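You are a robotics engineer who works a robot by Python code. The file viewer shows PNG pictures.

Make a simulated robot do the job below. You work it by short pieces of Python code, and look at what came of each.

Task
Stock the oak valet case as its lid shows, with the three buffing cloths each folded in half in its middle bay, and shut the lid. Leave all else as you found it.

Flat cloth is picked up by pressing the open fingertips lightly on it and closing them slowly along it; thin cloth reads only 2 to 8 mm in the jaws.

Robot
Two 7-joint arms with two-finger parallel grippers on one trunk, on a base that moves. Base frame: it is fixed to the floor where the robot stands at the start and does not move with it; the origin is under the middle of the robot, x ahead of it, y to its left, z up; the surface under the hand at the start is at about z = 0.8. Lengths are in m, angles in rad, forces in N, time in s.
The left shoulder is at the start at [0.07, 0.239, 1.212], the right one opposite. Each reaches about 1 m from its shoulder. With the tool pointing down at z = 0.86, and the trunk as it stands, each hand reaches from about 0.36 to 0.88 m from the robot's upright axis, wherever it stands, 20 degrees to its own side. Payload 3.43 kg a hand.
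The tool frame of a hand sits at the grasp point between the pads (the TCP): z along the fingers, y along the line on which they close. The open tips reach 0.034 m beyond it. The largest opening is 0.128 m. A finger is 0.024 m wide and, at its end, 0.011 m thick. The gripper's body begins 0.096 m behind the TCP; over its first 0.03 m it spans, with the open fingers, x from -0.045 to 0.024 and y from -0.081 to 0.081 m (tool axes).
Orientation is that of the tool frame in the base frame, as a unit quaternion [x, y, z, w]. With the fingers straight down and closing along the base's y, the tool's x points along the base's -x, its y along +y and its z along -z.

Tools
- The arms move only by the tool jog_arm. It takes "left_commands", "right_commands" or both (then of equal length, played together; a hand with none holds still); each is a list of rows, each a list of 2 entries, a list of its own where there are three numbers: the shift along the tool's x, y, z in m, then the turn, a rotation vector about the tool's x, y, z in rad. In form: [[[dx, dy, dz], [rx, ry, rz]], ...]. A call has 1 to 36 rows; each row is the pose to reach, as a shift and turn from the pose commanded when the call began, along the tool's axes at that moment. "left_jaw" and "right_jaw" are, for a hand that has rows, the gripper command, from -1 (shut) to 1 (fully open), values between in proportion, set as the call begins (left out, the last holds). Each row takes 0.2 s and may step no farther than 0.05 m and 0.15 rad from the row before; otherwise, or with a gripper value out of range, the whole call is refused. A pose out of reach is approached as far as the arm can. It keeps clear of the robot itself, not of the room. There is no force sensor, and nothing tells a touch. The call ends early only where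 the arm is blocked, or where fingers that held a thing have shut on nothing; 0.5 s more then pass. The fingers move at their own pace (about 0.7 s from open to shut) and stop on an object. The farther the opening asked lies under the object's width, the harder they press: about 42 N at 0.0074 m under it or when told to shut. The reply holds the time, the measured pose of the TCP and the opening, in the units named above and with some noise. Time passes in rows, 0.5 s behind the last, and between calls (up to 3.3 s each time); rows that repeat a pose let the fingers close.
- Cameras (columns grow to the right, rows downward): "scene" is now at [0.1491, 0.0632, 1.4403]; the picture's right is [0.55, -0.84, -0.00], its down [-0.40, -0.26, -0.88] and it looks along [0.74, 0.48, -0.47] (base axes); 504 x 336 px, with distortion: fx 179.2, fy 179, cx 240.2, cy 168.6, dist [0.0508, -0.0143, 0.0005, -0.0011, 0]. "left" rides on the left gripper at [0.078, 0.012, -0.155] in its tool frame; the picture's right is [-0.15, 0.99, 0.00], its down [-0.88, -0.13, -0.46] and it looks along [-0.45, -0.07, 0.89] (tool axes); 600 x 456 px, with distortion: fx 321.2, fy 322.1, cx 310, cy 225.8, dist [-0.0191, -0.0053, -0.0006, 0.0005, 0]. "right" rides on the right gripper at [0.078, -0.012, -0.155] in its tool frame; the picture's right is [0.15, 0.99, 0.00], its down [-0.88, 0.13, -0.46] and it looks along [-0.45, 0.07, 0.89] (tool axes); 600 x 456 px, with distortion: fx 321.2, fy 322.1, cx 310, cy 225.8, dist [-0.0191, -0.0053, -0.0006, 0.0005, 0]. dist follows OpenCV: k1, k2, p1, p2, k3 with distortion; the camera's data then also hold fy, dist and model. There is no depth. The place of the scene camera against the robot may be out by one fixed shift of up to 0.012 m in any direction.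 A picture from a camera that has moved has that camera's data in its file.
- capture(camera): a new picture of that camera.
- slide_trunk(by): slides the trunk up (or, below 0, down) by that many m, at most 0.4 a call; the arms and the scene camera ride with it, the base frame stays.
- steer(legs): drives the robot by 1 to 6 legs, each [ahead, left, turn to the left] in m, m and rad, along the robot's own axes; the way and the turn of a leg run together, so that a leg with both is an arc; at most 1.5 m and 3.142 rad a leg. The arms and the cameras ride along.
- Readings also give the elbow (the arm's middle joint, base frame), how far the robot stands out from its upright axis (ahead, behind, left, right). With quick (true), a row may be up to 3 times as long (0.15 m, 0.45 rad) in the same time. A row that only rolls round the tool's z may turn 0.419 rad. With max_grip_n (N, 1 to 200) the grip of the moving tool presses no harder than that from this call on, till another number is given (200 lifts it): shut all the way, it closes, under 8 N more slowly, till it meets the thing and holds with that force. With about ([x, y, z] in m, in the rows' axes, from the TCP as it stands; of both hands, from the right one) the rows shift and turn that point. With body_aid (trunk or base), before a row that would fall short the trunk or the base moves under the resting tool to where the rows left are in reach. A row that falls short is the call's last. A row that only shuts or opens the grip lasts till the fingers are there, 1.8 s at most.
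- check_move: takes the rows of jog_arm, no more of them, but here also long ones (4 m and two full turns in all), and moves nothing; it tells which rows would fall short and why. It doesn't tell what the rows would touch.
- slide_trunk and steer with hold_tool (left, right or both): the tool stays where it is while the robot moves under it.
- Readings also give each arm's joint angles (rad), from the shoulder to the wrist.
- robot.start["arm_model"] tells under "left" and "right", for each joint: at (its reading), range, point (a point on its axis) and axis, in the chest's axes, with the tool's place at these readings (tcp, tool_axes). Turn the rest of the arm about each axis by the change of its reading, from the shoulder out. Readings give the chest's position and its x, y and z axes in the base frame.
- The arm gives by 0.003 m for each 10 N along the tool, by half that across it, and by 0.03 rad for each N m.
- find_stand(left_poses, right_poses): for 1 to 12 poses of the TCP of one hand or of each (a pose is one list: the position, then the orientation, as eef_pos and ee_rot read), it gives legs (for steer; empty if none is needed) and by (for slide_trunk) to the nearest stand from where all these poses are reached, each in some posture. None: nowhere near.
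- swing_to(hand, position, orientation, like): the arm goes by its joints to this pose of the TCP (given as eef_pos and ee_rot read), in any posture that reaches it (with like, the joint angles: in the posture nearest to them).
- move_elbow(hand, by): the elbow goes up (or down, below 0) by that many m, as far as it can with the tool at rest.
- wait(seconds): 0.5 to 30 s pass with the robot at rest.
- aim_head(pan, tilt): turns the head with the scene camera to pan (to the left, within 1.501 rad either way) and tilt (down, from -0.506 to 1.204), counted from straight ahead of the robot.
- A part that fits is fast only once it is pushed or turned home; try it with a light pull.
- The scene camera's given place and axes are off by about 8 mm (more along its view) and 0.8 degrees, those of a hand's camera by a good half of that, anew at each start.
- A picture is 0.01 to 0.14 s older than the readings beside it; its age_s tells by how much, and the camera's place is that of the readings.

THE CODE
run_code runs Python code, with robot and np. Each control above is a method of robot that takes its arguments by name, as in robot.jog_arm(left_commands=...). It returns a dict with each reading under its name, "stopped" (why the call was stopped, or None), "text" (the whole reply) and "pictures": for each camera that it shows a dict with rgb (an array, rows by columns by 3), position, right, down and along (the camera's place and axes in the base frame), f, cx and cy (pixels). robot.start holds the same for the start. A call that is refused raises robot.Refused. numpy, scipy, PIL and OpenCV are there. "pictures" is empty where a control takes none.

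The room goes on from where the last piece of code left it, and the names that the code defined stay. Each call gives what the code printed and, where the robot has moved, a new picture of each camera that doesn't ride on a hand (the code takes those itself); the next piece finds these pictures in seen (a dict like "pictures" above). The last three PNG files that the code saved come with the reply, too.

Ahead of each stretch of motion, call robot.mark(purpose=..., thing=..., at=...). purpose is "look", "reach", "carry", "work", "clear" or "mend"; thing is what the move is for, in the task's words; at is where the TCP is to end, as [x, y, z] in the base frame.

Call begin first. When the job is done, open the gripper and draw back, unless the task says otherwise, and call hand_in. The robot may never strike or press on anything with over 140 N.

Request:
begin()

```text
The code runs in /workdir/runs/start0.
clock: 0.0
left_eef_pos: [0.5209, 0.4836, 1.1099]
left_ee_rot: [0.0, 1.0, 0.0, -0.001]
left_gripper_width: 0.128
left_joint angles: [2.159, 1.234, -1.943, 1.824, 1.796, -1.703, 0.569]
left_elbow: [0.218, 0.634, 1.297]
right_eef_pos: [0.6888, -0.0254, 1.0857]
right_ee_rot: [-0.001, 1.0, -0.001, -0.001]
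right_gripper_width: 0.128
right_joint angles: [1.655, 0.211, -1.393, 1.26, -1.553, 1.78, -2.087]
right_elbow: [0.494, -0.298, 1.254]
trunk travel left (down, up): [-0.693, 0.247]
robot x, y, heading: [0.001, 0.0015, -0.0]
stands out: [0.74, 0.3, 0.71, 0.38]
chest position: [0.005, 0.0022, 1.2121]
chest axes: [[1.0, 0.0, -0.0042], [-0.0001, 1.0, -0.0018], [0.0042, 0.0018, 1.0]]
head pan, tilt: [0.576, 0.487]
at 0 s; pictures: scene
```

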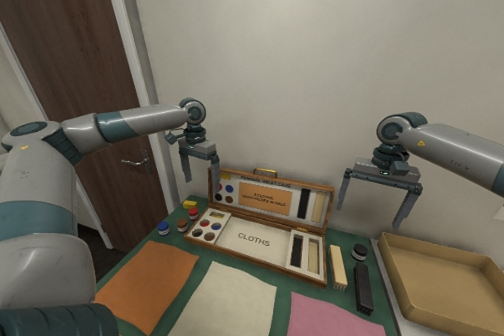

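```python
import numpy as np, cv2
from PIL import Image
print(robot.start.keys())
print(robot.start['arm_model'])
def save(p,name,scale=2,crop=None):
    im=Image.fromarray(p['rgb'])
    if crop: im=im.crop(crop)
    im=im.resize((int(im.width*scale),int(im.height*scale)),Image.LANCZOS); im.save(name)
P={}
for c in ['scene','left','right']:
    r=robot.capture(camera=c)
    p=r['pictures'][c]; P[c]=p
    print(c,{k:v for k,v in p.items() if k!='rgb'})
    save(p,c+'.png',3 if c=='scene' else 2)
print(r['text'])
```

```text
dict_keys(['stopped', 'text', 'clock', 'left_eef_pos', 'left_ee_rot', 'left_gripper_width', 'left_joint angles', 'left_elbow', 'right_eef_pos', 'right_ee_rot', 'right_gripper_width', 'right_joint angles', 'right_elbow', 'trunk travel left (down, up)', 'robot x, y, heading', 'stands out', 'chest position', 'chest axes', 'head pan, tilt', 'pictures', 'arm_model'])
{'left': {'at': [2.1588, 1.23395, -1.94325, 1.82369, 1.79542, -1.70274, 0.56898], 'range': [[-1.15192, 2.96706], [-0.40143, 2.56563], [-2.56563, 2.56563], [0.03491, 2.51327], [-2.86234, 2.86234], [-2.00713, 2.00713], [-3.00197, 3.00197]], 'point': [[0.0649, 0.1611, 0.0009], [0.0649, 0.2373, 0.0011], [0.1002, 0.3585, 0.025], [0.2129, 0.6314, 0.087], [0.319, 0.6011, 0.109], [0.51, 0.4788, 0.1401], [0.5104, 0.479, 0.0851]], 'axis': [[0.0, -1.0, -0.0018], [-0.5582, -0.0015, 0.8297], [-0.2743, -0.9434, -0.1862], [0.235, 0.122, -0.9643], [-0.8342, 0.5344, -0.1357], [-0.5386, -0.8425, -0.0068], [-0.0072, -0.0035, 1.0]], 'slides': [False, False, False, False, False, False, False], 'tcp': [0.5117, 0.4796, -0.0959], 'tool_axes': [[-1.0, -0.0001, -0.0072], [-0.0001, 1.0, 0.0035], [0.0072, 0.0035, -1.0]]}, 'right': {'at': [1.6544, 0.21188, -1.39295, 1.25995, -1.55404, 1.77989, -2.08672], 'range': [[-1.15192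, 2.96706], [-0.40143, 2.56563], [-2.56563, 2.56563], [0.03491, 2.51327], [-2.86234, 2.86234], [-2.00713, 2.00713], [-3.00197, 3.00197]], 'point': [[0.065, -0.1654, 0.0003], [0.065, -0.2416, 0.0002], [0.1901, -0.2686, 0.0112], [0.4884, -0.3003, 0.0432], [0.5684, -0.2248, 0.0668], [0.6781, -0.0299, 0.1155], [0.6785, -0.0297, 0.0605]], 'axis': [[0.0, -1.0, -0.0018], [0.0877, 0.0018, -0.9961], [0.9739, -0.2104, 0.0854], [-0.1234, -0.1747, 0.9769], [0.4793, 0.8515, 0.2128], [-0.8709, 0.4915, -0.005], [0.007, 0.0022, -1.0]], 'slides': [False, False, False, False, False, False, False], 'tcp': [0.6797, -0.0293, -0.1205], 'tool_axes': [[-1.0, -0.0022, -0.007], [-0.0022, 1.0, 0.0022], [0.007, 0.0022, -1.0]]}}
scene {'position': array([0.1491, 0.0632, 1.4403]), 'right': array([ 5.453e-01, -8.382e-01, -8.000e-04]), 'down': array([-0.3957, -0.2566, -0.8818]), 'along': array([ 0.739 ,  0.4812, -0.4716]), 'f': 179.2, 'cx': 240.2, 'cy': 168.6, 'fy': 179.0, 'dist': array([ 0.0508, -0.0143,  0.0005, -0.0011,  0.    ]), 'model': 'radial', 'age_s': 0.043}
left {'position': array([0.4445, 0.4958, 1.2654]), 'right': array([ 1.467e-01,  9.891e-01, -4.000e-04]), 'down': array([ 0.8815, -0.1305,  0.4538]), 'along': array([ 0.4488, -0.0669, -0.8912]), 'f': 321.2, 'cx': 310.0, 'cy': 225.8, 'fy': 322.1, 'dist': array([-0.0191, -0.0053, -0.0006,  0.0005,  0.    ]), 'model': 'radial', 'age_s': 0.018}
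right {'position': array([ 0.6111, -0.0384,  1.2413]), 'right': array([-1.485e-01,  9.889e-01, -9.000e-04]), 'down': array([0.8813, 0.1328, 0.4534]), 'along': array([ 0.4485,  0.0666, -0.8913]), 'f': 321.2, 'cx': 310.0, 'cy': 225.8, 'fy': 322.1, 'dist': array([-0.0191, -0.0053, -0.0006,  0.0005,  0.    ]), 'model': 'radial', 'age_s': 0.042}
taken
at 0 s; pictures: scene.png, left.png, right.png
```

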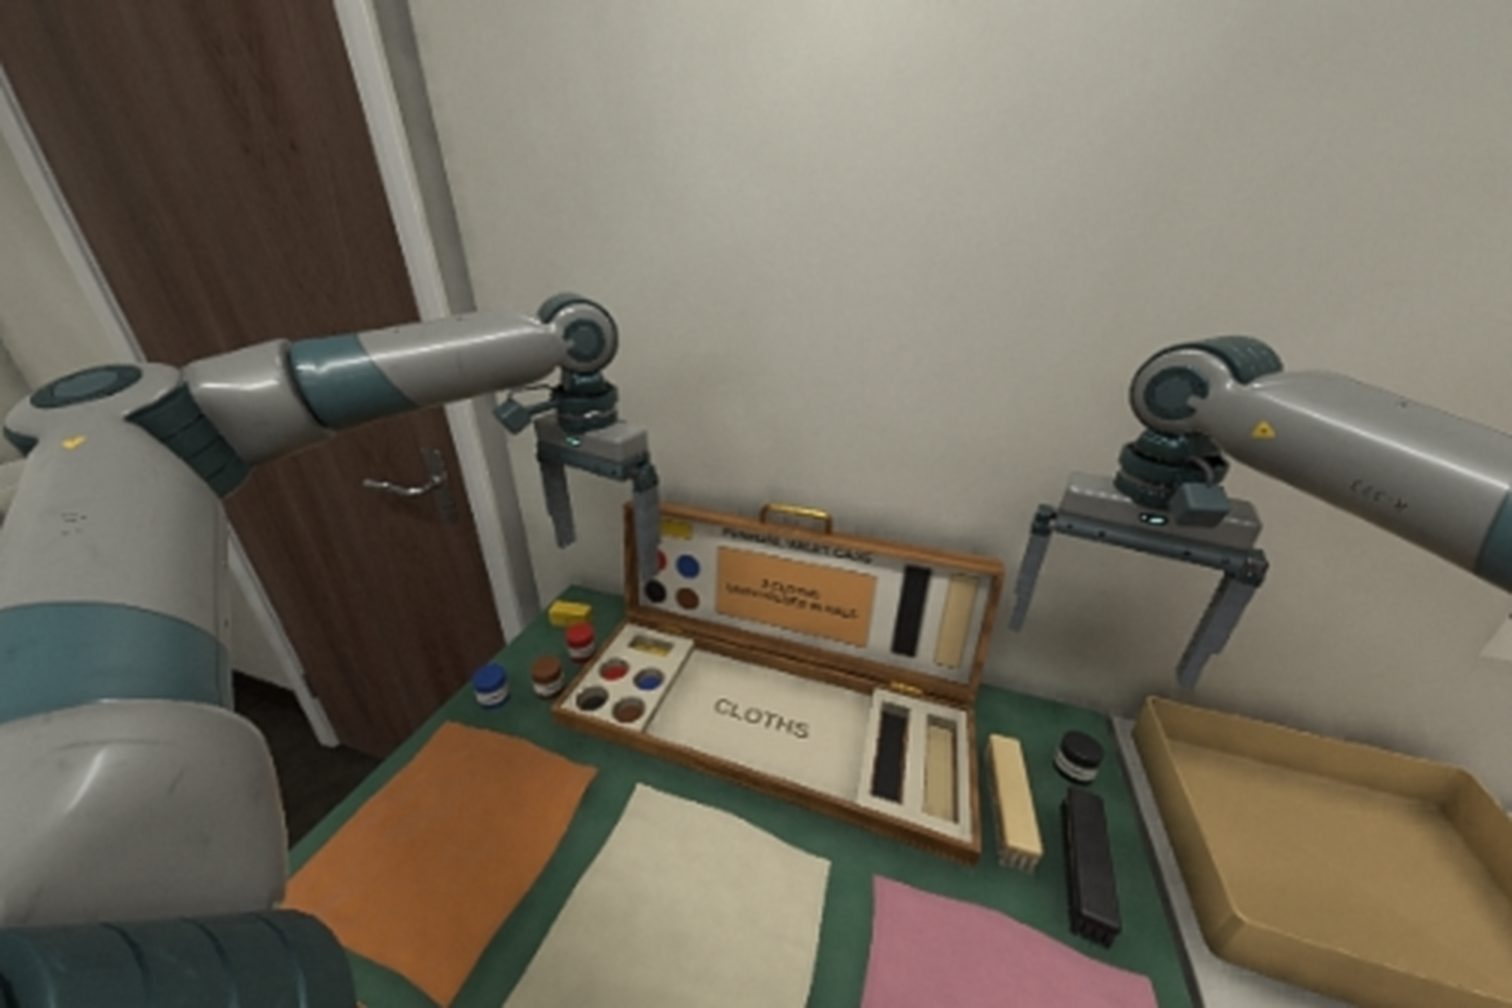

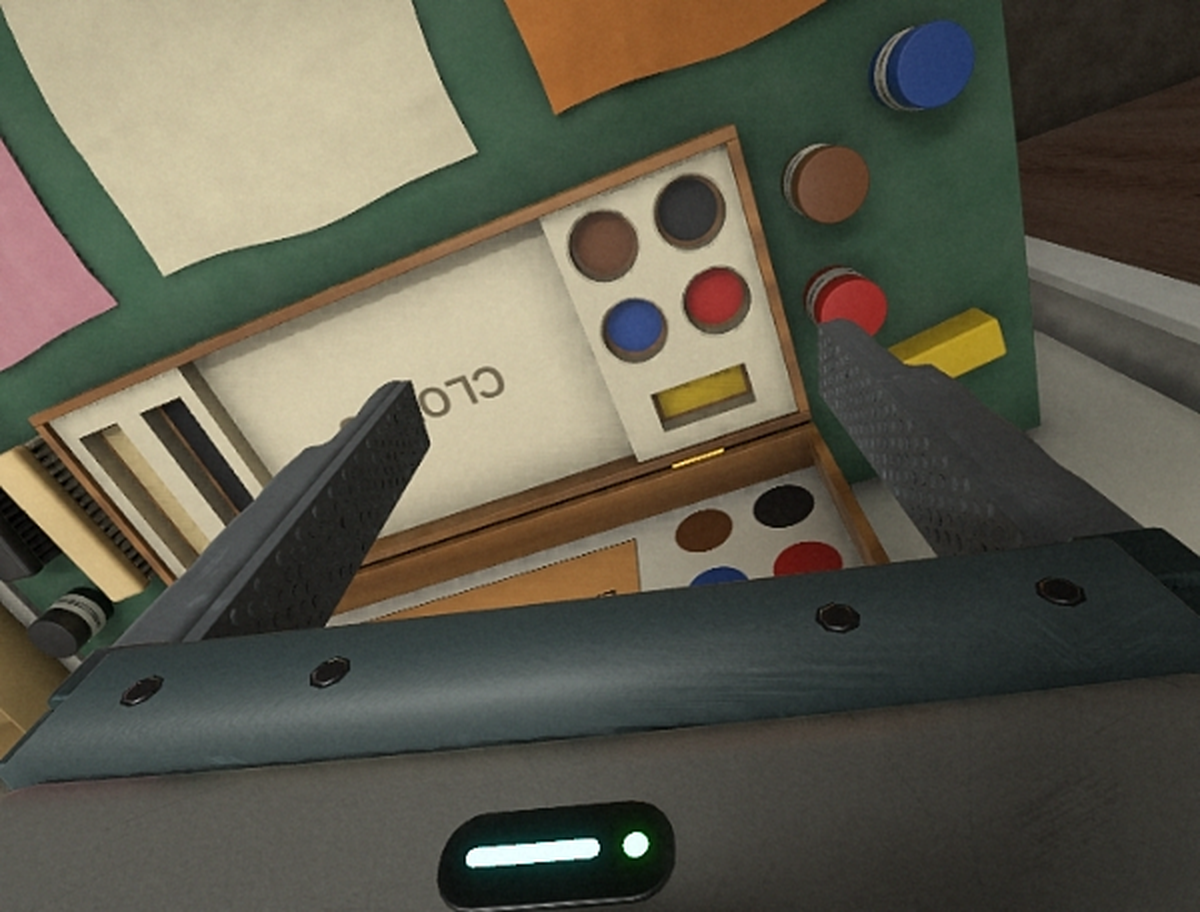

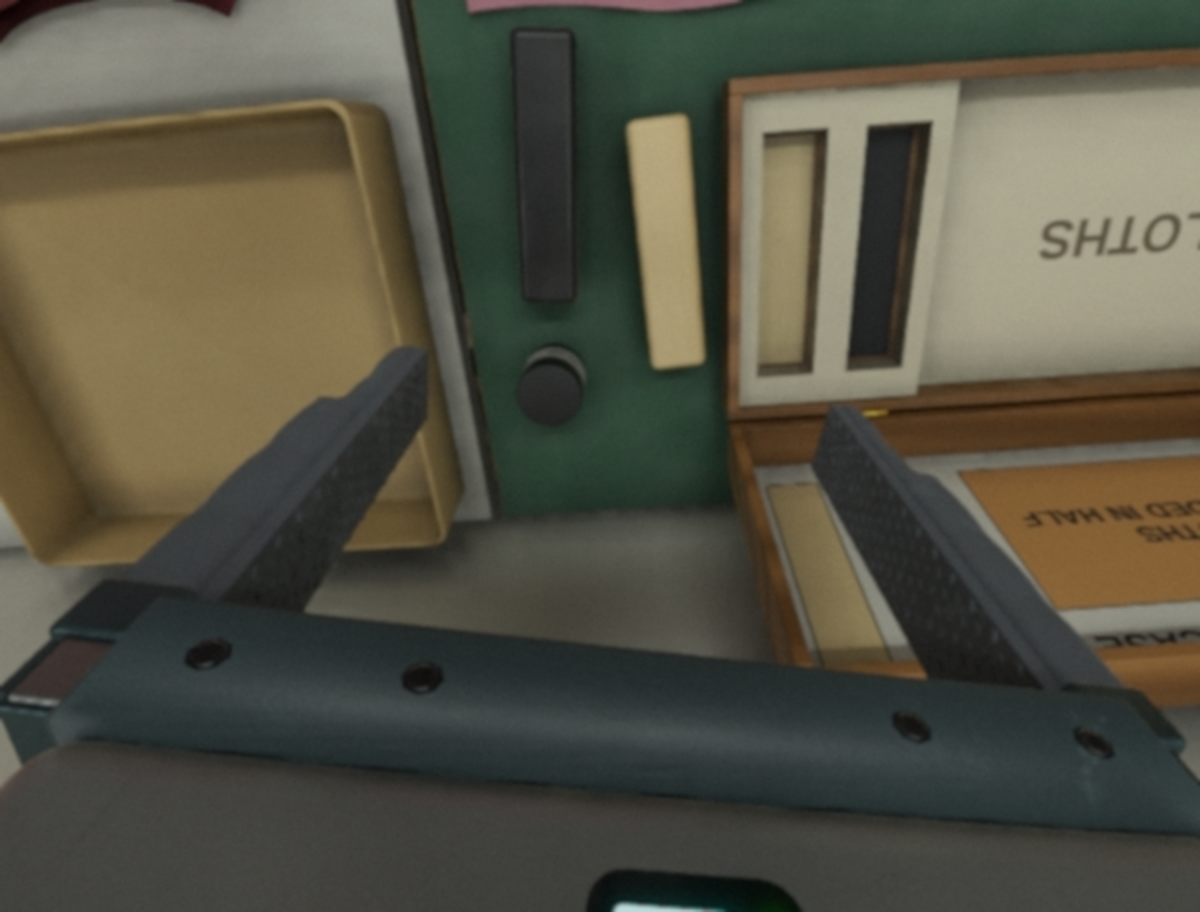

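```python
save(P['scene'],'lid.png',8,(195,160,345,240))
P0=dict(P)
robot.mark(purpose="look",thing="three buffing cloths and valet case",at=[0.5209,0.4836,1.1099])
r=robot.aim_head(pan=0.40,tilt=0.95)
print(r['text'])
S1=r['pictures']['scene'] if 'scene' in r['pictures'] else robot.capture(camera='scene')['pictures']['scene']
print({k:v for k,v in S1.items() if k!='rgb'})
save(S1,'scene.png',3)
```

```text
clock: 1.3
left_eef_pos: [0.5212, 0.4835, 1.11]
left_ee_rot: [0.0, 1.0, -0.001, -0.001]
left_gripper_width: 0.128
left_joint angles: [2.159, 1.232, -1.943, 1.822, 1.798, -1.703, 0.567]
left_elbow: [0.219, 0.634, 1.297]
right_eef_pos: [0.6885, -0.0254, 1.0857]
right_ee_rot: [-0.001, 1.0, -0.001, -0.001]
right_gripper_width: 0.128
right_joint angles: [1.655, 0.211, -1.393, 1.26, -1.553, 1.78, -2.086]
right_elbow: [0.494, -0.298, 1.254]
trunk travel left (down, up): [-0.693, 0.247]
robot x, y, heading: [0.001, 0.0015, -0.0]
stands out: [0.74, 0.3, 0.71, 0.38]
chest position: [0.0051, 0.0021, 1.2121]
chest axes: [[1.0, 0.0, -0.0042], [-0.0001, 1.0, -0.0017], [0.0042, 0.0017, 1.0]]
head pan, tilt: [0.4, 0.949]
{'position': array([0.1348, 0.0358, 1.3939]), 'right': array([ 0.3893, -0.9211,  0.    ]), 'down': array([-0.7518, -0.3177, -0.5778]), 'along': array([ 0.5322,  0.2249, -0.8162]), 'f': 179.2, 'cx': 240.2, 'cy': 168.6, 'fy': 179.0, 'dist': array([ 0.0508, -0.0143,  0.0005, -0.0011,  0.    ]), 'model': 'radial', 'age_s': 0.025}
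at 1 s; pictures: scene, lid.png, scene.png
```

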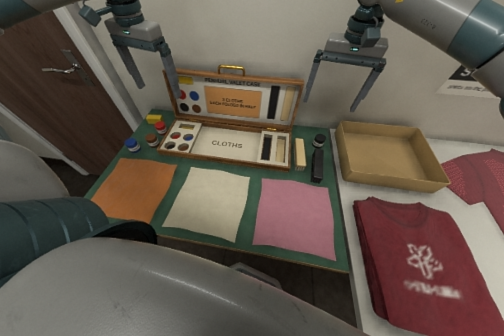

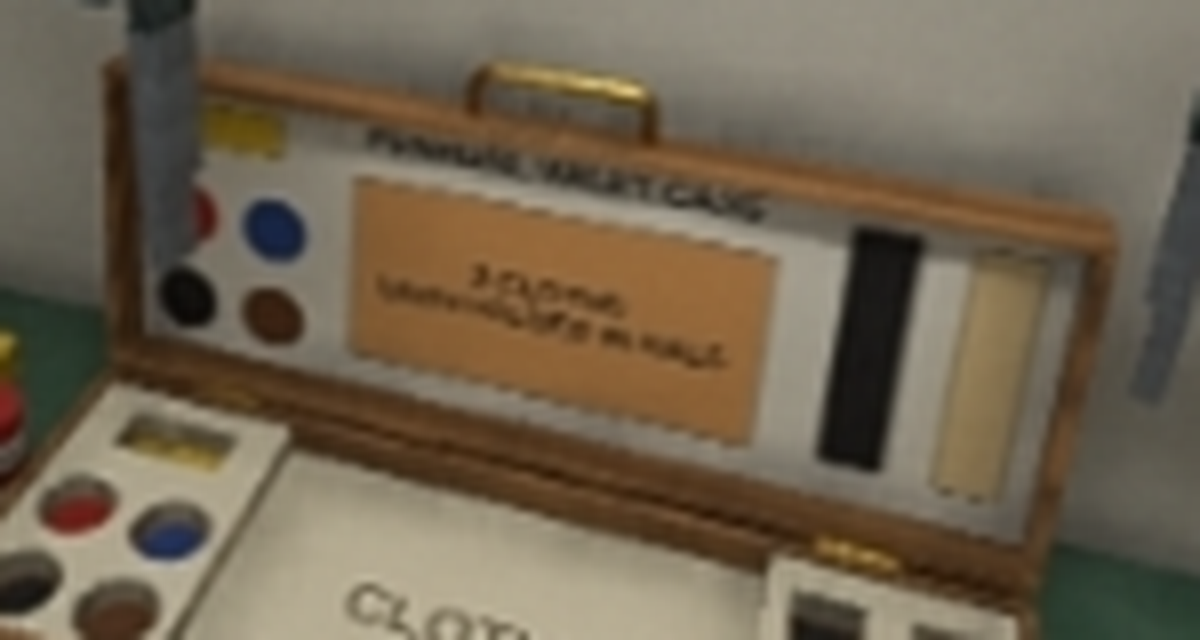

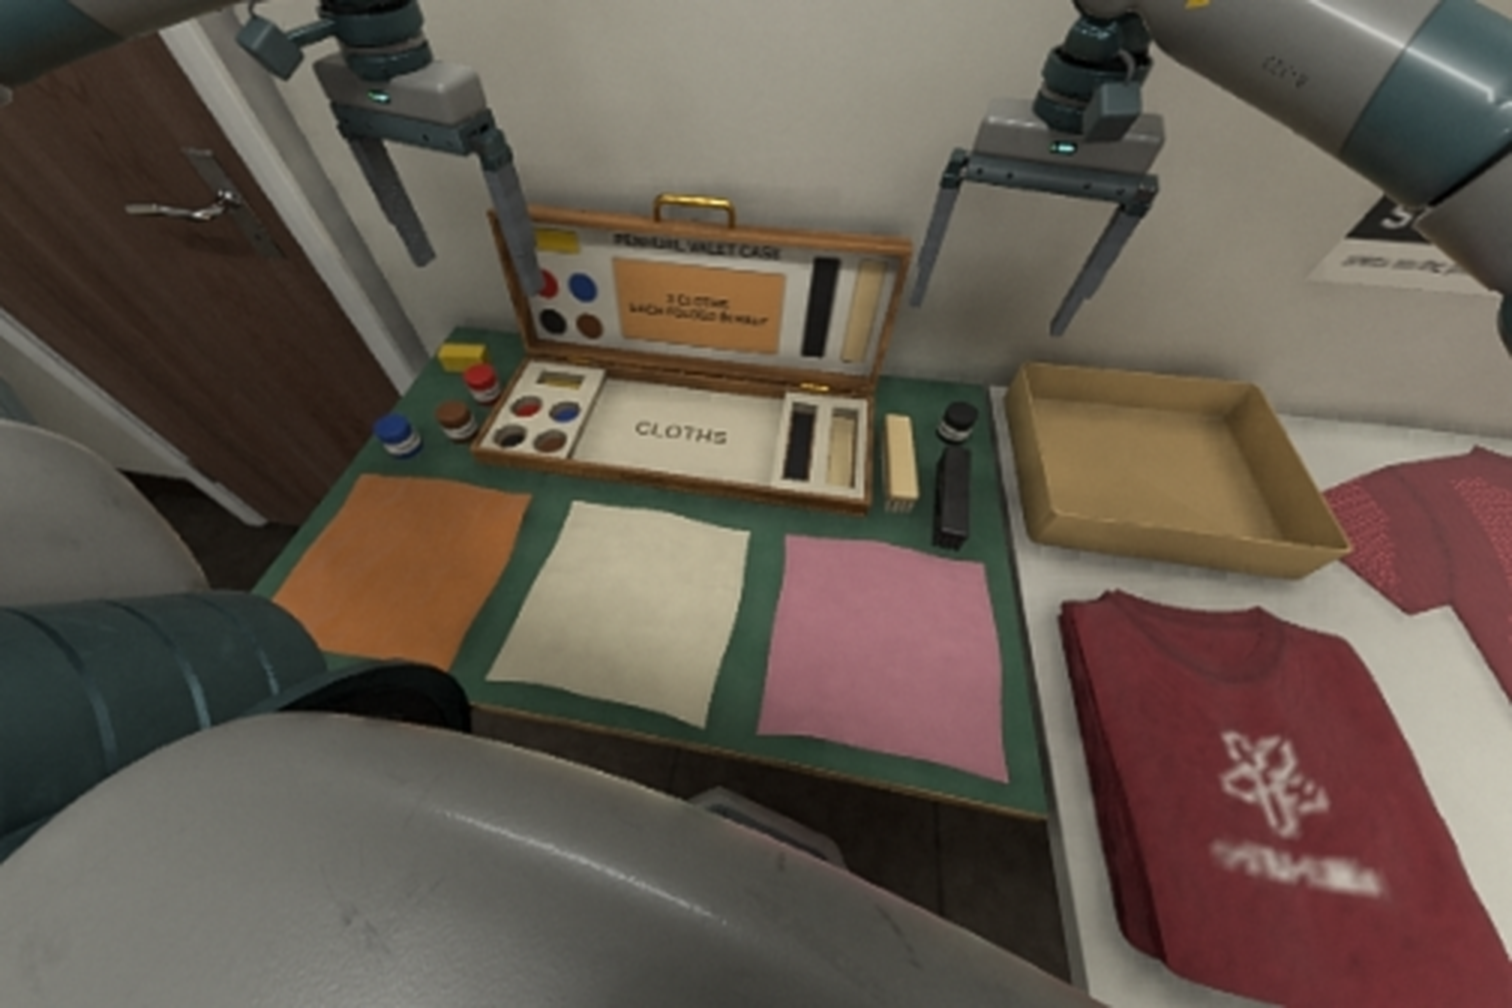

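```python
from scipy.spatial.transform import Rotation as Rot
def Kof(p): return np.array([[p['f'],0,p['cx']],[0,p.get('fy',p['f']),p['cy']],[0,0,1.]])
def Rof(p):
    R=np.array([p['right'],p['down'],p['along']],float)
    u,_,vt=np.linalg.svd(R); return u@vt
def ray(p,u,v):
    x=cv2.undistortPointsIter(np.array([[[u,v]]],float),Kof(p),np.array(p['dist'],float),None,None,(cv2.TERM_CRITERIA_COUNT|cv2.TERM_CRITERIA_EPS,50,1e-9))[0,0]
    d=Rof(p).T@np.array([x[0],x[1],1.]); return np.array(p['position'],float),d/np.linalg.norm(d)
def onz(p,u,v,z):
    o,d=ray(p,u,v); return o+d*(z-o[2])/d[2]
def proj(p,X):
    X=np.atleast_2d(np.array(X,float)); c=(X-np.array(p['position']))@Rof(p).T
    x=c[:,0]/c[:,2]; y=c[:,1]/c[:,2]; k1,k2,p1,p2,k3=p['dist']; r2=x*x+y*y
    rad=1+k1*r2+k2*r2**2+k3*r2**3
    xd=x*rad+2*p1*x*y+p2*(r2+2*x*x); yd=y*rad+p1*(r2+2*y*y)+2*p2*x*y
    uv=np.stack([p['f']*xd+p['cx'],p.get('fy',p['f'])*yd+p['cy']],1)
    uv[(c[:,2]<=0)|(r2>3.2)]=-1e4
    return uv
def tri(obs):
    A=np.zeros((3,3)); b=np.zeros(3); rs=[]
    for p,u,v in obs:
        o,d=ray(p,u,v); M=np.eye(3)-np.outer(d,d); A+=M; b+=M@o; rs.append((o,M))
    X=np.linalg.solve(A,b)
    return X,[round(float(np.linalg.norm(M@(X-o))),4) for o,M in rs]
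def ortho(p,z,xr,yr,res=0.001,name=None,grid=0.05):
    xs=np.arange(xr[1],xr[0],-res); ys=np.arange(yr[1],yr[0],-res)
    Y,X=np.meshgrid(ys,xs); pts=np.stack([X.ravel(),Y.ravel(),np.full(X.size,z)],1)
    uv=proj(p,pts).astype(np.float32)
    im=cv2.remap(p['rgb'],uv[:,0].reshape(X.shape),uv[:,1].reshape(X.shape),cv2.INTER_CUBIC)
    im=np.ascontiguousarray(im)
    if grid:
        ov=im.copy()
        for x in np.arange(np.ceil(xr[0]/grid)*grid,xr[1],grid):
            r=int(round((xr[1]-x)/res)); cv2.line(ov,(0,r),(im.shape[1],r),(0,255,255),1); cv2.putText(im,'%.2f'%x,(2,r-2),0,0.4,(255,255,0),1); cv2.putText(ov,'%.2f'%x,(2,r-2),0,0.4,(255,255,0),1)
        for y in np.arange(np.ceil(yr[0]/grid)*grid,yr[1],grid):
            c=int(round((yr[1]-y)/res)); cv2.line(ov,(c,0),(c,im.shape[0]),(0,255,255),1); cv2.putText(im,'%.2f'%y,(c+2,12),0,0.4,(255,255,0),1); cv2.putText(ov,'%.2f'%y,(c+2,12),0,0.4,(255,255,0),1)
        im=cv2.addWeighted(im,0.7,ov,0.3,0)
    if name: Image.fromarray(im).save(name)
    return im
def px(u,v,s): return ((u+0.5)/s-0.5,(v+0.5)/s-0.5)
L0=P0['left'];R0=P0['right'];S0=P0['scene']
def T(*a):
    obs=[]
    for p,u,v,s in a: obs.append((p,*px(u,v,s)))
    X,e=tri(obs); return np.round(X,4),e
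print('case front right top',T((L0,30,417,2),(R0,728,80,2),(S1,869,502,3)))
print('case front right top LR',T((L0,30,417,2),(R0,728,80,2)))
print('case front left top',T((L0,734,125,2),(S1,472,449,3),(S0,553,706,3)))
print('cream far left',T((L0,477,153,2),(S1,572,500,3),(S0,638,783,3)))
print('cream far right',T((L0,164,275,2),(S1,750,532,3),(S0,830,861,3)))
print('orange far right',T((L0,557,115,2),(S1,531,494,3),(S0,598,769,3)))
print('pink far left',T((L0,118,304,2),(S1,786,534,3),(S0,875,876,3)))
print('pink far right',T((R0,469,13,2),(S1,983,563,3),(S0,1151,977,3)))
print('blue top',T((L0,931,64,2),(S1,392,425,3),(S0,489,677,3)))
print('brown top',T((L0,833,183,2),(S1,452,411,3),(S0,546,668,3)))
print('red top',T((L0,851,306,2),(S1,480,374,3),(S0,579,633,3)))
print('black top',T((R0,550,391,2),(S1,960,414,3),(S0,1082,748,3),(L0,55,632,2)))
print('black top LR',T((R0,550,391,2),(L0,55,632,2)))
print('insert right back',T((R0,918,394,2),(S1,783,393,3)))
ortho(S1,0.8,(0.15,1.0),(-0.3,0.9),0.001,'o1.png')
ortho(L0,0.8,(0.35,0.95),(-0.2,0.85),0.0008,'o2.png')
ortho(R0,0.8,(0.45,1.0),(-0.3,0.35),0.0006,'o3.png')
```

```text
case front right top (array([0.5772, 0.0188, 0.8286]), [0.0075, 0.0026, 0.0058])
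case front right top LR (array([0.5752, 0.0172, 0.8215]), [0.0038, 0.0038])
case front left top (array([0.4636, 0.5574, 0.8287]), [0.0114, 0.0084, 0.0112])
cream far left (array([0.4542, 0.395 , 0.8027]), [0.0092, 0.0047, 0.0095])
cream far right (array([0.4972, 0.153 , 0.806 ]), [0.01, 0.0048, 0.0104])
orange far right (array([0.4405, 0.451 , 0.8043]), [0.0096, 0.0052, 0.0094])
pink far left (array([0.5116, 0.1079, 0.805 ]), [0.0101, 0.0035, 0.0094])
pink far right (array([ 0.5676, -0.1314,  0.8137]), [0.0004, 0.0062, 0.0065])
blue top (array([0.4461, 0.6675, 0.8449]), [0.0101, 0.0064, 0.0078])
brown top (array([0.5028, 0.6141, 0.8409]), [0.0102, 0.0059, 0.009])
red top (array([0.5818, 0.6264, 0.8419]), [0.0103, 0.0064, 0.0096])
black top (array([ 0.7693, -0.0597,  0.849 ]), [0.0024, 0.0015, 0.0106, 0.0108])
black top LR (array([ 0.7695, -0.0631,  0.8392]), [0.0054, 0.0054])
insert right back (array([0.7461, 0.1926, 0.8187]), [0.0019, 0.0019])
at 1 s; pictures: o1.png, o2.png, o3.png
```

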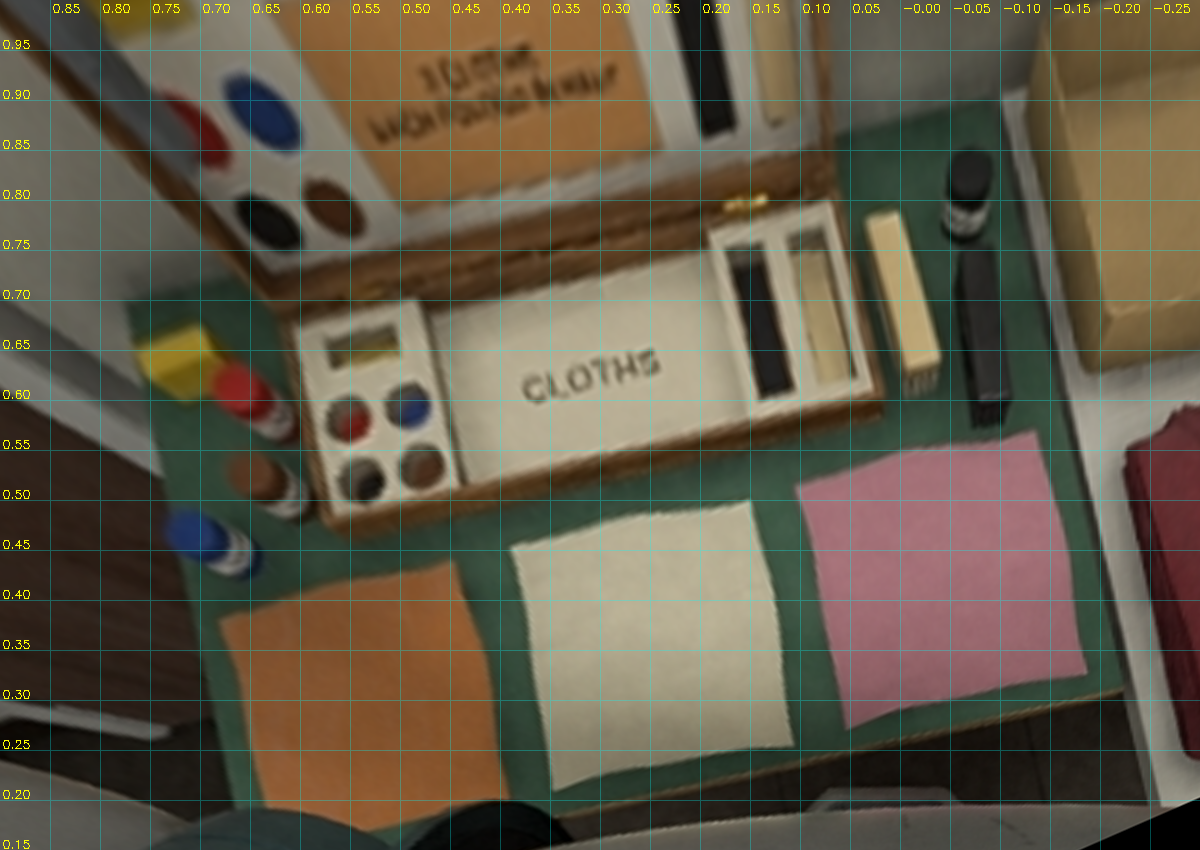

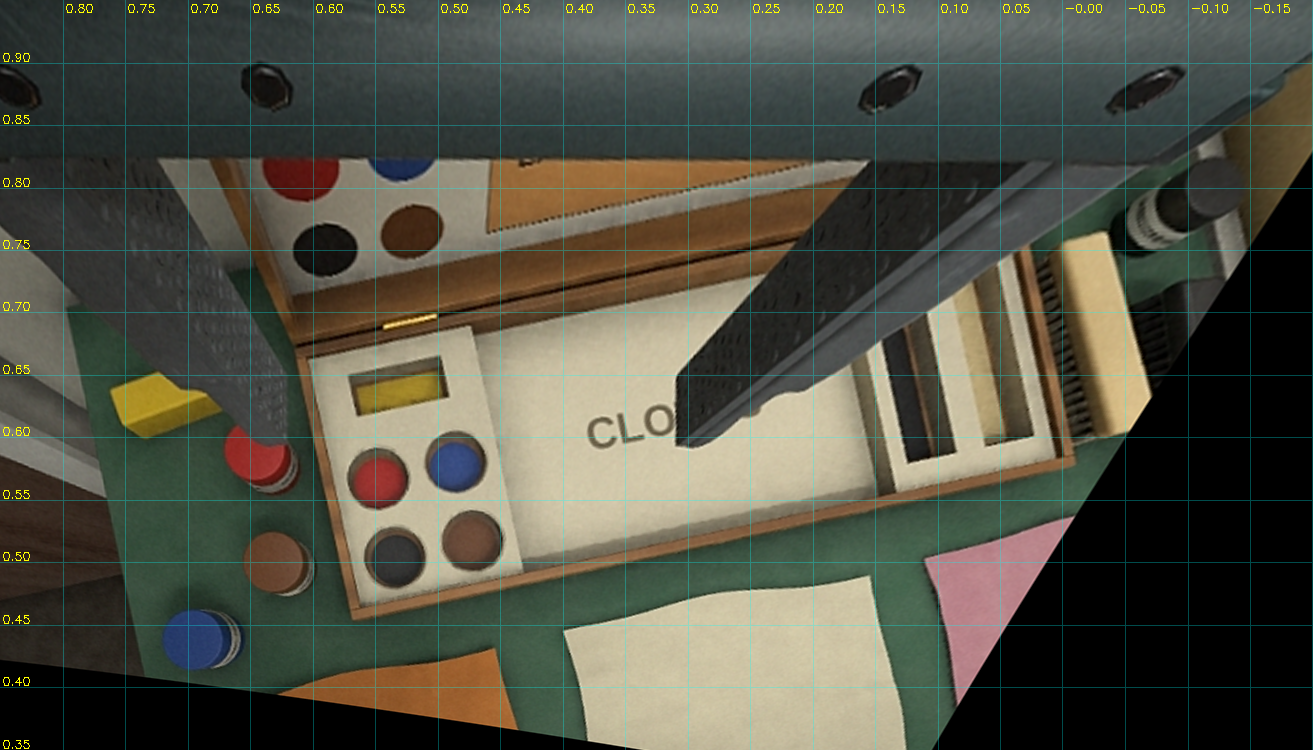

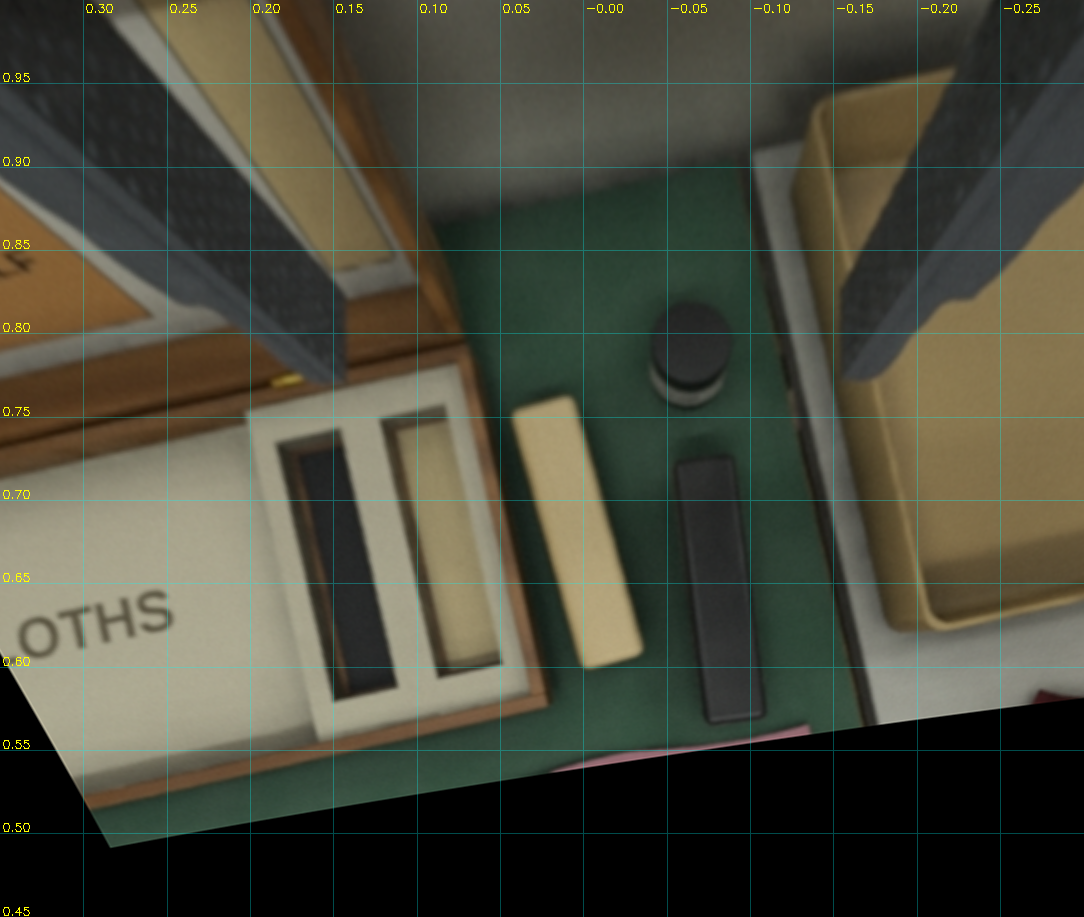

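```python
r=robot.capture(camera='left'); print(r.keys())
st=robot.start
def pose_of(r,h): return np.array(r[h+'_eef_pos'],float),Rot.from_quat(r[h+'_ee_rot']).as_matrix()
def zoom(p,box,s,name=None,pts=None,step=10):
    x0,y0,x1,y1=box
    im=cv2.resize(p['rgb'][y0:y1,x0:x1],None,fx=s,fy=s,interpolation=cv2.INTER_CUBIC)
    im=np.ascontiguousarray(im)
    for x in range((x0//step+1)*step,x1,step):
        c=int((x-x0+0.5)*s); cv2.line(im,(c,0),(c,6),(255,255,0),1); cv2.putText(im,str(x),(c-10,18),0,0.35,(255,255,0),1)
    for y in range((y0//step+1)*step,y1,step):
        c=int((y-y0+0.5)*s); cv2.line(im,(0,c),(6,c),(255,255,0),1); cv2.putText(im,str(y),(8,c+4),0,0.35,(255,255,0),1)
    if pts is not None:
        for u,v in pts:
            if abs(u)<2000: cv2.drawMarker(im,(int((u-x0+0.5)*s),int((v-y0+0.5)*s)),(255,0,255),cv2.MARKER_CROSS,9,1)
    if name: Image.fromarray(im).save(name)
    return im
for h,p in (('left',L0),('right',R0)):
    t,R=pose_of(st,h)
    c=np.array([[sx*0.012,sy*y,z] for sy in(-1,1) for sx in (-1,1) for y,z in((0.064,0.034),(0.075,0.034),(0.064,0.0),(0.064,-0.03))])
    uv=proj(p,c@R.T+t); print(h,np.round(uv,1)[::4])
    print('cam in tool',R.T@(p['position']-t), (Rof(p)@R).round(4))
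    zoom(p,(150,140,470,280),4,h+'.png',uv)
```

```text
dict_keys(['stopped', 'text', 'taken', 'pictures'])
left [[216.5 228.5]
 [206.  195.2]
 [410.5 202.4]
 [410.3 166.2]]
cam in tool [ 0.07671085  0.0122     -0.15534689] [[-1.467e-01  9.892e-01  1.000e-04]
 [-8.806e-01 -1.305e-01 -4.555e-01]
 [-4.506e-01 -6.690e-02  8.902e-01]]
right [[210.9 204.6]
 [211.2 168.5]
 [404.2 230.4]
 [414.7 197.2]]
cam in tool [ 0.07803717 -0.01315528 -0.15541811] [[ 1.466e-01  9.892e-01 -8.000e-04]
 [-8.807e-01  1.301e-01 -4.554e-01]
 [-4.504e-01  6.750e-02  8.903e-01]]
at 1 s; pictures: left.png, right.png
```

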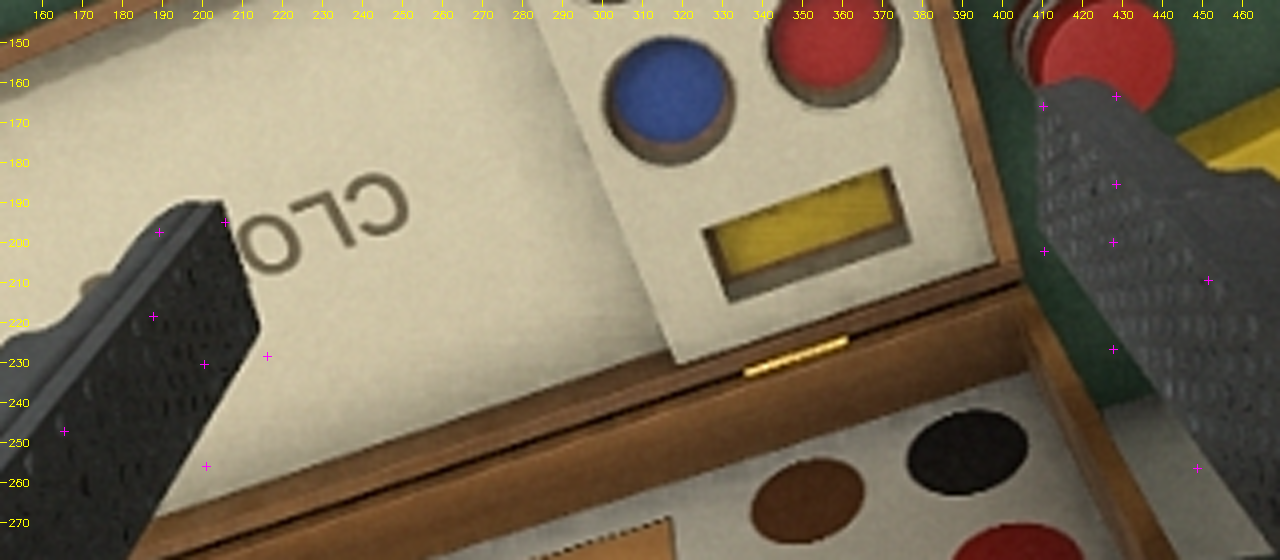

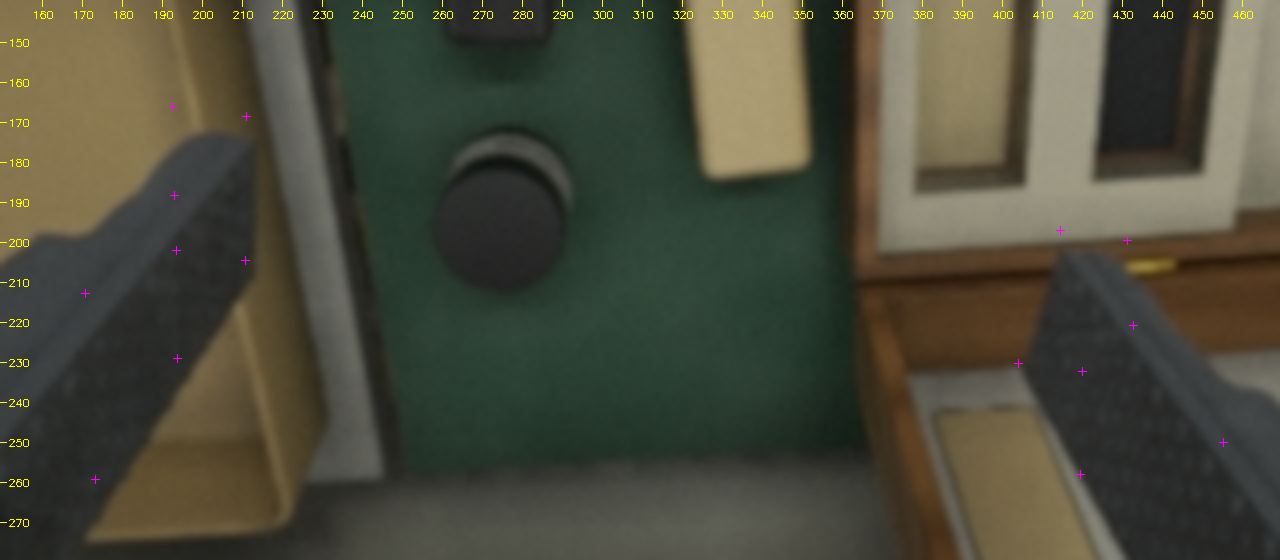

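```python
from scipy.optimize import least_squares
AM=st['arm_model']
def fk(h,q,full=False):
    m=AM[h]; R=np.eye(3); t=np.zeros(3); pts=[]
    for i in range(7):
        a=np.array(m['axis'][i]); a=a/np.linalg.norm(a); p=np.array(m['point'][i])
        pts.append(R@p+t)
        Ri=Rot.from_rotvec(a*(q[i]-m['at'][i])).as_matrix(); ti=p-Ri@p
        t=R@ti+t; R=R@Ri
    TA=np.array(m['tool_axes']).T
    if full: return R@np.array(m['tcp'])+t,R@TA,np.array(pts)
    return R@np.array(m['tcp'])+t,R@TA
def ik(h,pos,R,q0,w=0.02):
    rg=np.array(AM[h]['range']); q0=np.clip(q0,rg[:,0]+0.011,rg[:,1]-0.011)
    def f(q):
        p,Rq=fk(h,q); return np.r_[(p-pos)*10,Rot.from_matrix(Rq@R.T).as_rotvec()*2,w*(q-q0)]
    s=least_squares(f,q0,bounds=(rg[:,0]+0.01,rg[:,1]-0.01)); e=f(s.x)
    return s.x,np.linalg.norm(e[:3])/10,np.linalg.norm(e[3:6])/2
RD=np.diag([-1.,1,-1])
def Rz(a): return Rot.from_rotvec([0,0,a]).as_matrix()
def Ry(a): return Rot.from_rotvec([0,a,0]).as_matrix()
def Rx(a): return Rot.from_rotvec([a,0,0]).as_matrix()
TH=0.21
def uv_(X): return Rz(-TH)@np.array(X,float)
for n,X in dict(blue=[0.44,0.67,0.84],brown=[0.5,0.614,0.84],red=[0.58,0.626,0.84],black=[0.77,-0.06,0.84],yellow=[0.62,0.70,.83],blackwell=[0.505,0.533,.83],cFL=[0.4636,0.5574,0.8287],cFR=[0.5752,0.0172,0.82],cream=[0.355,0.25,.8],pink=[0.425,-0.04,.8],orange=[0.285,0.535,.8],bb=[0.645,-0.08,.83],tb=[0.675,0.0,0.83]).items(): print(n,uv_(X).round(3))
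U0,V0=-0.03,0.17
def test(h,u,v,z,yaw,tilt=0,q0=None):
    pos=np.array([u-U0-0.005,v-V0,z-1.212]); R=Ry(-tilt)@Rz(yaw)@RD
    q,e,er=ik(h,pos,R,np.array(AM[h]['at']) if q0 is None else q0)
    print(h,(u,v,z,round(yaw,2),tilt),q.round(2),round(e,4),round(er,3),'elbow',fk(h,q,True)[2][3].round(2)); return q
test('right',0.74,-0.22,0.85,0);test('right',0.605,0.415,0.86,0);test('right',0.605,0.415,0.86,0.8);test('right',0.67,-0.03,0.85,0)
test('left',0.75,0.56,0.84,-1.3);test('left',0.75,0.56,0.84,0);test('left',0.73,0.39,0.85,-1.57)
qf=np.array(AM['right']['at']); qf[4]+=np.pi; qf[5]*=-1; qf[6]+=np.pi
for vc in (0.465,0.17,-0.125):
    test('left',0.40,vc+0.1,0.834,-1.57); test('right',0.40,vc-0.1,0.834,1.57);test('right',0.40,vc-0.1,0.834,1.57,q0=qf); test('right',0.40,vc-0.1,0.834,-1.57)
for u,z,t in ((0.72,0.97,0.3),(0.62,0.86,0.6)):
    test('left',u,0.27,z,-1.57,t); test('right',u,0.07,z,1.57,t);test('right',u,0.07,z,1.57,t,q0=qf); test('right',u,0.07,z,-1.57,t)
```

```text
blue [0.57  0.564 0.84 ]
brown [0.617 0.496 0.84 ]
red [0.698 0.491 0.84 ]
black [ 0.741 -0.219  0.84 ]
yellow [0.752 0.555 0.83 ]
blackwell [0.605 0.416 0.83 ]
cFL [0.57  0.449 0.829]
cFR [ 0.566 -0.103  0.82 ]
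cream [0.399 0.171 0.8  ]
pink [ 0.407 -0.128  0.8  ]
orange [0.39  0.464 0.8  ]
bb [ 0.614 -0.213  0.83 ]
tb [ 0.66  -0.141  0.83 ]
right (0.74, -0.22, 0.85, 0, 0) [ 1.36  0.57 -1.49  0.84 -1.68  1.43 -2.88] 0.0 0.0 elbow [ 0.44 -0.45 -0.08]
right (0.605, 0.415, 0.86, 0, 0) [ 1.36 -0.39 -1.57  0.69 -1.76  1.45 -2.05] 0.0054 0.031 elbow [ 0.44 -0.05 -0.08]
right (0.605, 0.415, 0.86, 0.8, 0) [ 1.36 -0.39 -1.57  0.69 -1.76  1.44 -2.85] 0.0054 0.032 elbow [ 0.44 -0.05 -0.08]
right (0.67, -0.03, 0.85, 0, 0) [ 1.34  0.51 -1.52  1.33 -1.75  1.47 -2.32] 0.0 0.0 elbow [ 0.44 -0.42 -0.09]
left (0.75, 0.56, 0.84, -1.3, 0) [ 1.47  0.52 -1.86  0.73  1.77 -1.28 -1.1 ] 0.0001 0.001 elbow [ 0.45  0.42 -0.05]
left (0.75, 0.56, 0.84, 0, 0) [ 1.48  0.51 -1.9   0.73  1.8  -1.27  0.19] 0.0001 0.0 elbow [ 0.45  0.42 -0.04]
left (0.73, 0.39, 0.85, -1.57, 0) [ 1.51  0.4  -1.87  1.01  1.7  -1.27 -0.97] 0.0001 0.0 elbow [ 0.47  0.38 -0.03]
left (0.4, 0.5650000000000001, 0.834, -1.57, 0) [ 1.72  1.22 -2.22  2.18  1.31 -1.13 -0.57] 0.0 0.0 elbow [0.24 0.63 0.01]
right (0.4, 0.365, 0.834, 1.57, 0) [ 1.34 -0.17 -1.73  1.6  -1.8   1.47 -2.91] 0.0 0.0 elbow [ 0.47 -0.14 -0.1 ]
right (0.4, 0.365, 0.834, 1.57, 0) [ 1.34 -0.17 -1.73  1.6   1.34 -1.47  0.23] 0.0 0.0 elbow [ 0.47 -0.14 -0.1 ]
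right (0.4, 0.365, 0.834, -1.57, 0) [ 1.   -0.18 -1.37  1.6  -2.15  1.85  0.06] 0.0 0.0 elbow [ 0.42 -0.13 -0.22]
left (0.4, 0.27, 0.834, -1.57, 0) [ 1.53  0.5  -1.99  2.21  1.28 -1.24  0.19] 0.0 0.0 elbow [ 0.45  0.42 -0.02]
right (0.4, 0.07, 0.834, 1.57, 0) [ 1.39  0.53 -1.81  2.2  -1.89  1.4  -2.99] 0.0 0.0 elbow [ 0.44 -0.43 -0.08]
right (0.4, 0.07, 0.834, 1.57, 0) [ 1.35  0.54 -1.76  2.2   1.24 -1.45  0.13] 0.0 0.0 elbow [ 0.44 -0.43 -0.09]
right (0.4, 0.07, 0.834, -1.57, 0) [ 0.94  0.52 -1.27  2.2  -2.04  1.85 -0.04] 0.0 0.0 elbow [ 0.38 -0.43 -0.22]
left (0.4, -0.024999999999999994, 0.834, -1.57, 0) [ 1.5  -0.2  -1.89  1.61  1.49 -1.26  0.26] 0.0 0.0 elbow [ 0.48  0.12 -0.04]
right (0.4, -0.225, 0.834, 1.57, 0) [ 1.87  0.98 -2.56  2.36 -2.23  1.11 -2.99] 0.0317 0.288 elbow [ 0.31 -0.59  0.05]
right (0.4, -0.225, 0.834, 1.57, 0) [ 1.33  1.27 -1.74  2.19  1.28 -1.3  -0.6 ] 0.0 0.0 elbow [ 0.22 -0.64 -0.04]
right (0.4, -0.225, 0.834, -1.57, 0) [ 1.18  1.28 -1.55  2.19 -1.88  1.35 -0.62] 0.0 0.0 elbow [ 0.21 -0.64 -0.06]
left (0.72, 0.27, 0.97, -1.57, 0.3) [ 1.73  0.36 -1.91  1.42  1.5  -1.17 -0.48] 0.0 0.0 elbow [0.47 0.36 0.06]
right (0.72, 0.07, 0.97, 1.57, 0.3) [ 2.08  0.14 -2.56  1.67 -1.75  0.59 -2.99] 0.0178 0.245 elbow [ 0.45 -0.29  0.19]
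right (0.72, 0.07, 0.97, 1.57, 0.3) [ 1.57  0.38 -1.62  1.41  1.32 -1.37 -0.51] 0.0 0.0 elbow [ 0.47 -0.37 -0.  ]
right (0.72, 0.07, 0.97, -1.57, 0.3) [ 1.37  0.36 -1.28  1.41 -2.05  1.59 -0.59] 0.0 0.0 elbow [ 0.47 -0.36 -0.07]
left (0.62, 0.27, 0.86, -1.57, 0.6) [ 1.61  0.44 -2.09  1.94  0.75 -1.15  0.25] 0.0 0.0 elbow [0.46 0.39 0.  ]
right (0.62, 0.07, 0.86, 1.57, 0.6) [ 1.54  0.46 -1.99  1.93 -2.4   1.22 -2.96] 0.0 0.0 elbow [ 0.46 -0.41 -0.02]
right (0.62, 0.07, 0.86, 1.57, 0.6) [ 1.54  0.46 -1.99  1.93  0.74 -1.22  0.18] 0.0 0.0 elbow [ 0.46 -0.41 -0.02]
right (0.62, 0.07, 0.86, -1.57, 0.6) [ 0.86  0.44 -1.08  1.93 -2.7   1.66 -0.46] 0.0 0.0 elbow [ 0.38 -0.4  -0.25]
at 1 s; pictures: none, as the robot has not moved
```

```python
U0,V0=-0.02,0.21
test('right',0.74,-0.22,0.85,0);test('right',0.605,0.415,0.86,-0.8);test('left',0.40,-0.025,0.834,-1.57);test('right',0.40,-0.225,0.834,-1.57)
tgt=(Rz(TH)@np.array([U0,V0,0]))[:2]-np.array([0.001,0.0015])
M=np.array([[np.sin(TH),-(1-np.cos(TH))],[1-np.cos(TH),np.sin(TH)]])/TH
al=np.linalg.solve(M,tgt); print(al)
robot.mark(purpose="reach",thing="valet case and its items",at=list((Rz(TH)@np.array([0.50,0.69,1.11])).round(3)))
r=robot.steer(legs=[[float(al[0]),float(al[1]),TH]])
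print(r['text'])
robot.mark(purpose="look",thing="valet case and its items",at=list(map(float,r['left_eef_pos'])))
r=robot.aim_head(pan=0.0,tilt=0.9)
print(r['text'])
LOG=[]
def cap(c,name=None,s=2):
    p=robot.capture(camera=c)['pictures'][c]; p['cam']=c
    LOG.append(p)
    if name: save(p,name,s)
    return p
S2=cap('scene','scene.png',3); L1=cap('left','left.png'); R1=cap('right','right.png')
r1=r
```

```text
right (0.74, -0.22, 0.85, 0, 0) [ 1.35  0.63 -1.48  0.84 -1.67  1.43 -2.93] 0.0 0.0 elbow [ 0.42 -0.47 -0.07]
right (0.605, 0.415, 0.86, -0.8, 0) [ 1.34 -0.28 -1.54  0.87 -1.8   1.51 -1.18] 0.0 0.0 elbow [ 0.46 -0.09 -0.09]
left (0.4, -0.025, 0.834, -1.57, 0) [ 1.49 -0.29 -1.89  1.51  1.52 -1.27  0.26] 0.0 0.0 elbow [ 0.46  0.08 -0.04]
right (0.4, -0.225, 0.834, -1.57, 0) [ 1.22  1.36 -1.61  2.16 -1.85  1.3  -0.73] 0.0 0.0 elbow [ 0.18 -0.65 -0.04]
[-0.04313027  0.2057382 ]
clock: 3.8
left_eef_pos: [0.3434, 0.781, 1.1103]
left_ee_rot: [-0.106, 0.994, 0.0, -0.001]
left_gripper_width: 0.128
left_joint angles: [2.159, 1.232, -1.943, 1.822, 1.798, -1.703, 0.569]
left_elbow: [0.016, 0.865, 1.297]
right_eef_pos: [0.6143, 0.3188, 1.0855]
right_ee_rot: [-0.107, 0.994, -0.001, -0.002]
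right_gripper_width: 0.128
right_joint angles: [1.655, 0.211, -1.393, 1.26, -1.553, 1.78, -2.087]
right_elbow: [0.481, 0.012, 1.254]
trunk travel left (down, up): [-0.693, 0.247]
robot x, y, heading: [-0.0617, 0.1976, 0.21]
stands out: [0.74, 0.3, 0.71, 0.38]
chest position: [-0.0597, 0.2018, 1.2121]
chest axes: [[0.9775, 0.2109, -0.0043], [-0.2109, 0.9775, -0.0011], [0.004, 0.002, 1.0]]
head pan, tilt: [0.4, 0.951]
clock: 5.1
left_eef_pos: [0.3428, 0.782, 1.11]
left_ee_rot: [-0.106, 0.994, -0.001, -0.001]
left_gripper_width: 0.128
left_joint angles: [2.159, 1.232, -1.943, 1.822, 1.798, -1.703, 0.569]
left_elbow: [0.015, 0.865, 1.297]
right_eef_pos: [0.6137, 0.3198, 1.0857]
right_ee_rot: [-0.107, 0.994, -0.001, -0.001]
right_gripper_width: 0.128
right_joint angles: [1.655, 0.211, -1.393, 1.26, -1.553, 1.78, -2.086]
right_elbow: [0.481, 0.012, 1.254]
trunk travel left (down, up): [-0.693, 0.247]
robot x, y, heading: [-0.0617, 0.1975, 0.21]
stands out: [0.74, 0.3, 0.71, 0.38]
chest position: [-0.0601, 0.2025, 1.2121]
chest axes: [[0.9775, 0.2111, -0.0042], [-0.2111, 0.9775, -0.0018], [0.0037, 0.0026, 1.0]]
head pan, tilt: [0.002, 0.901]
at 5 s; pictures: scene, scene.png, left.png, right.png
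```

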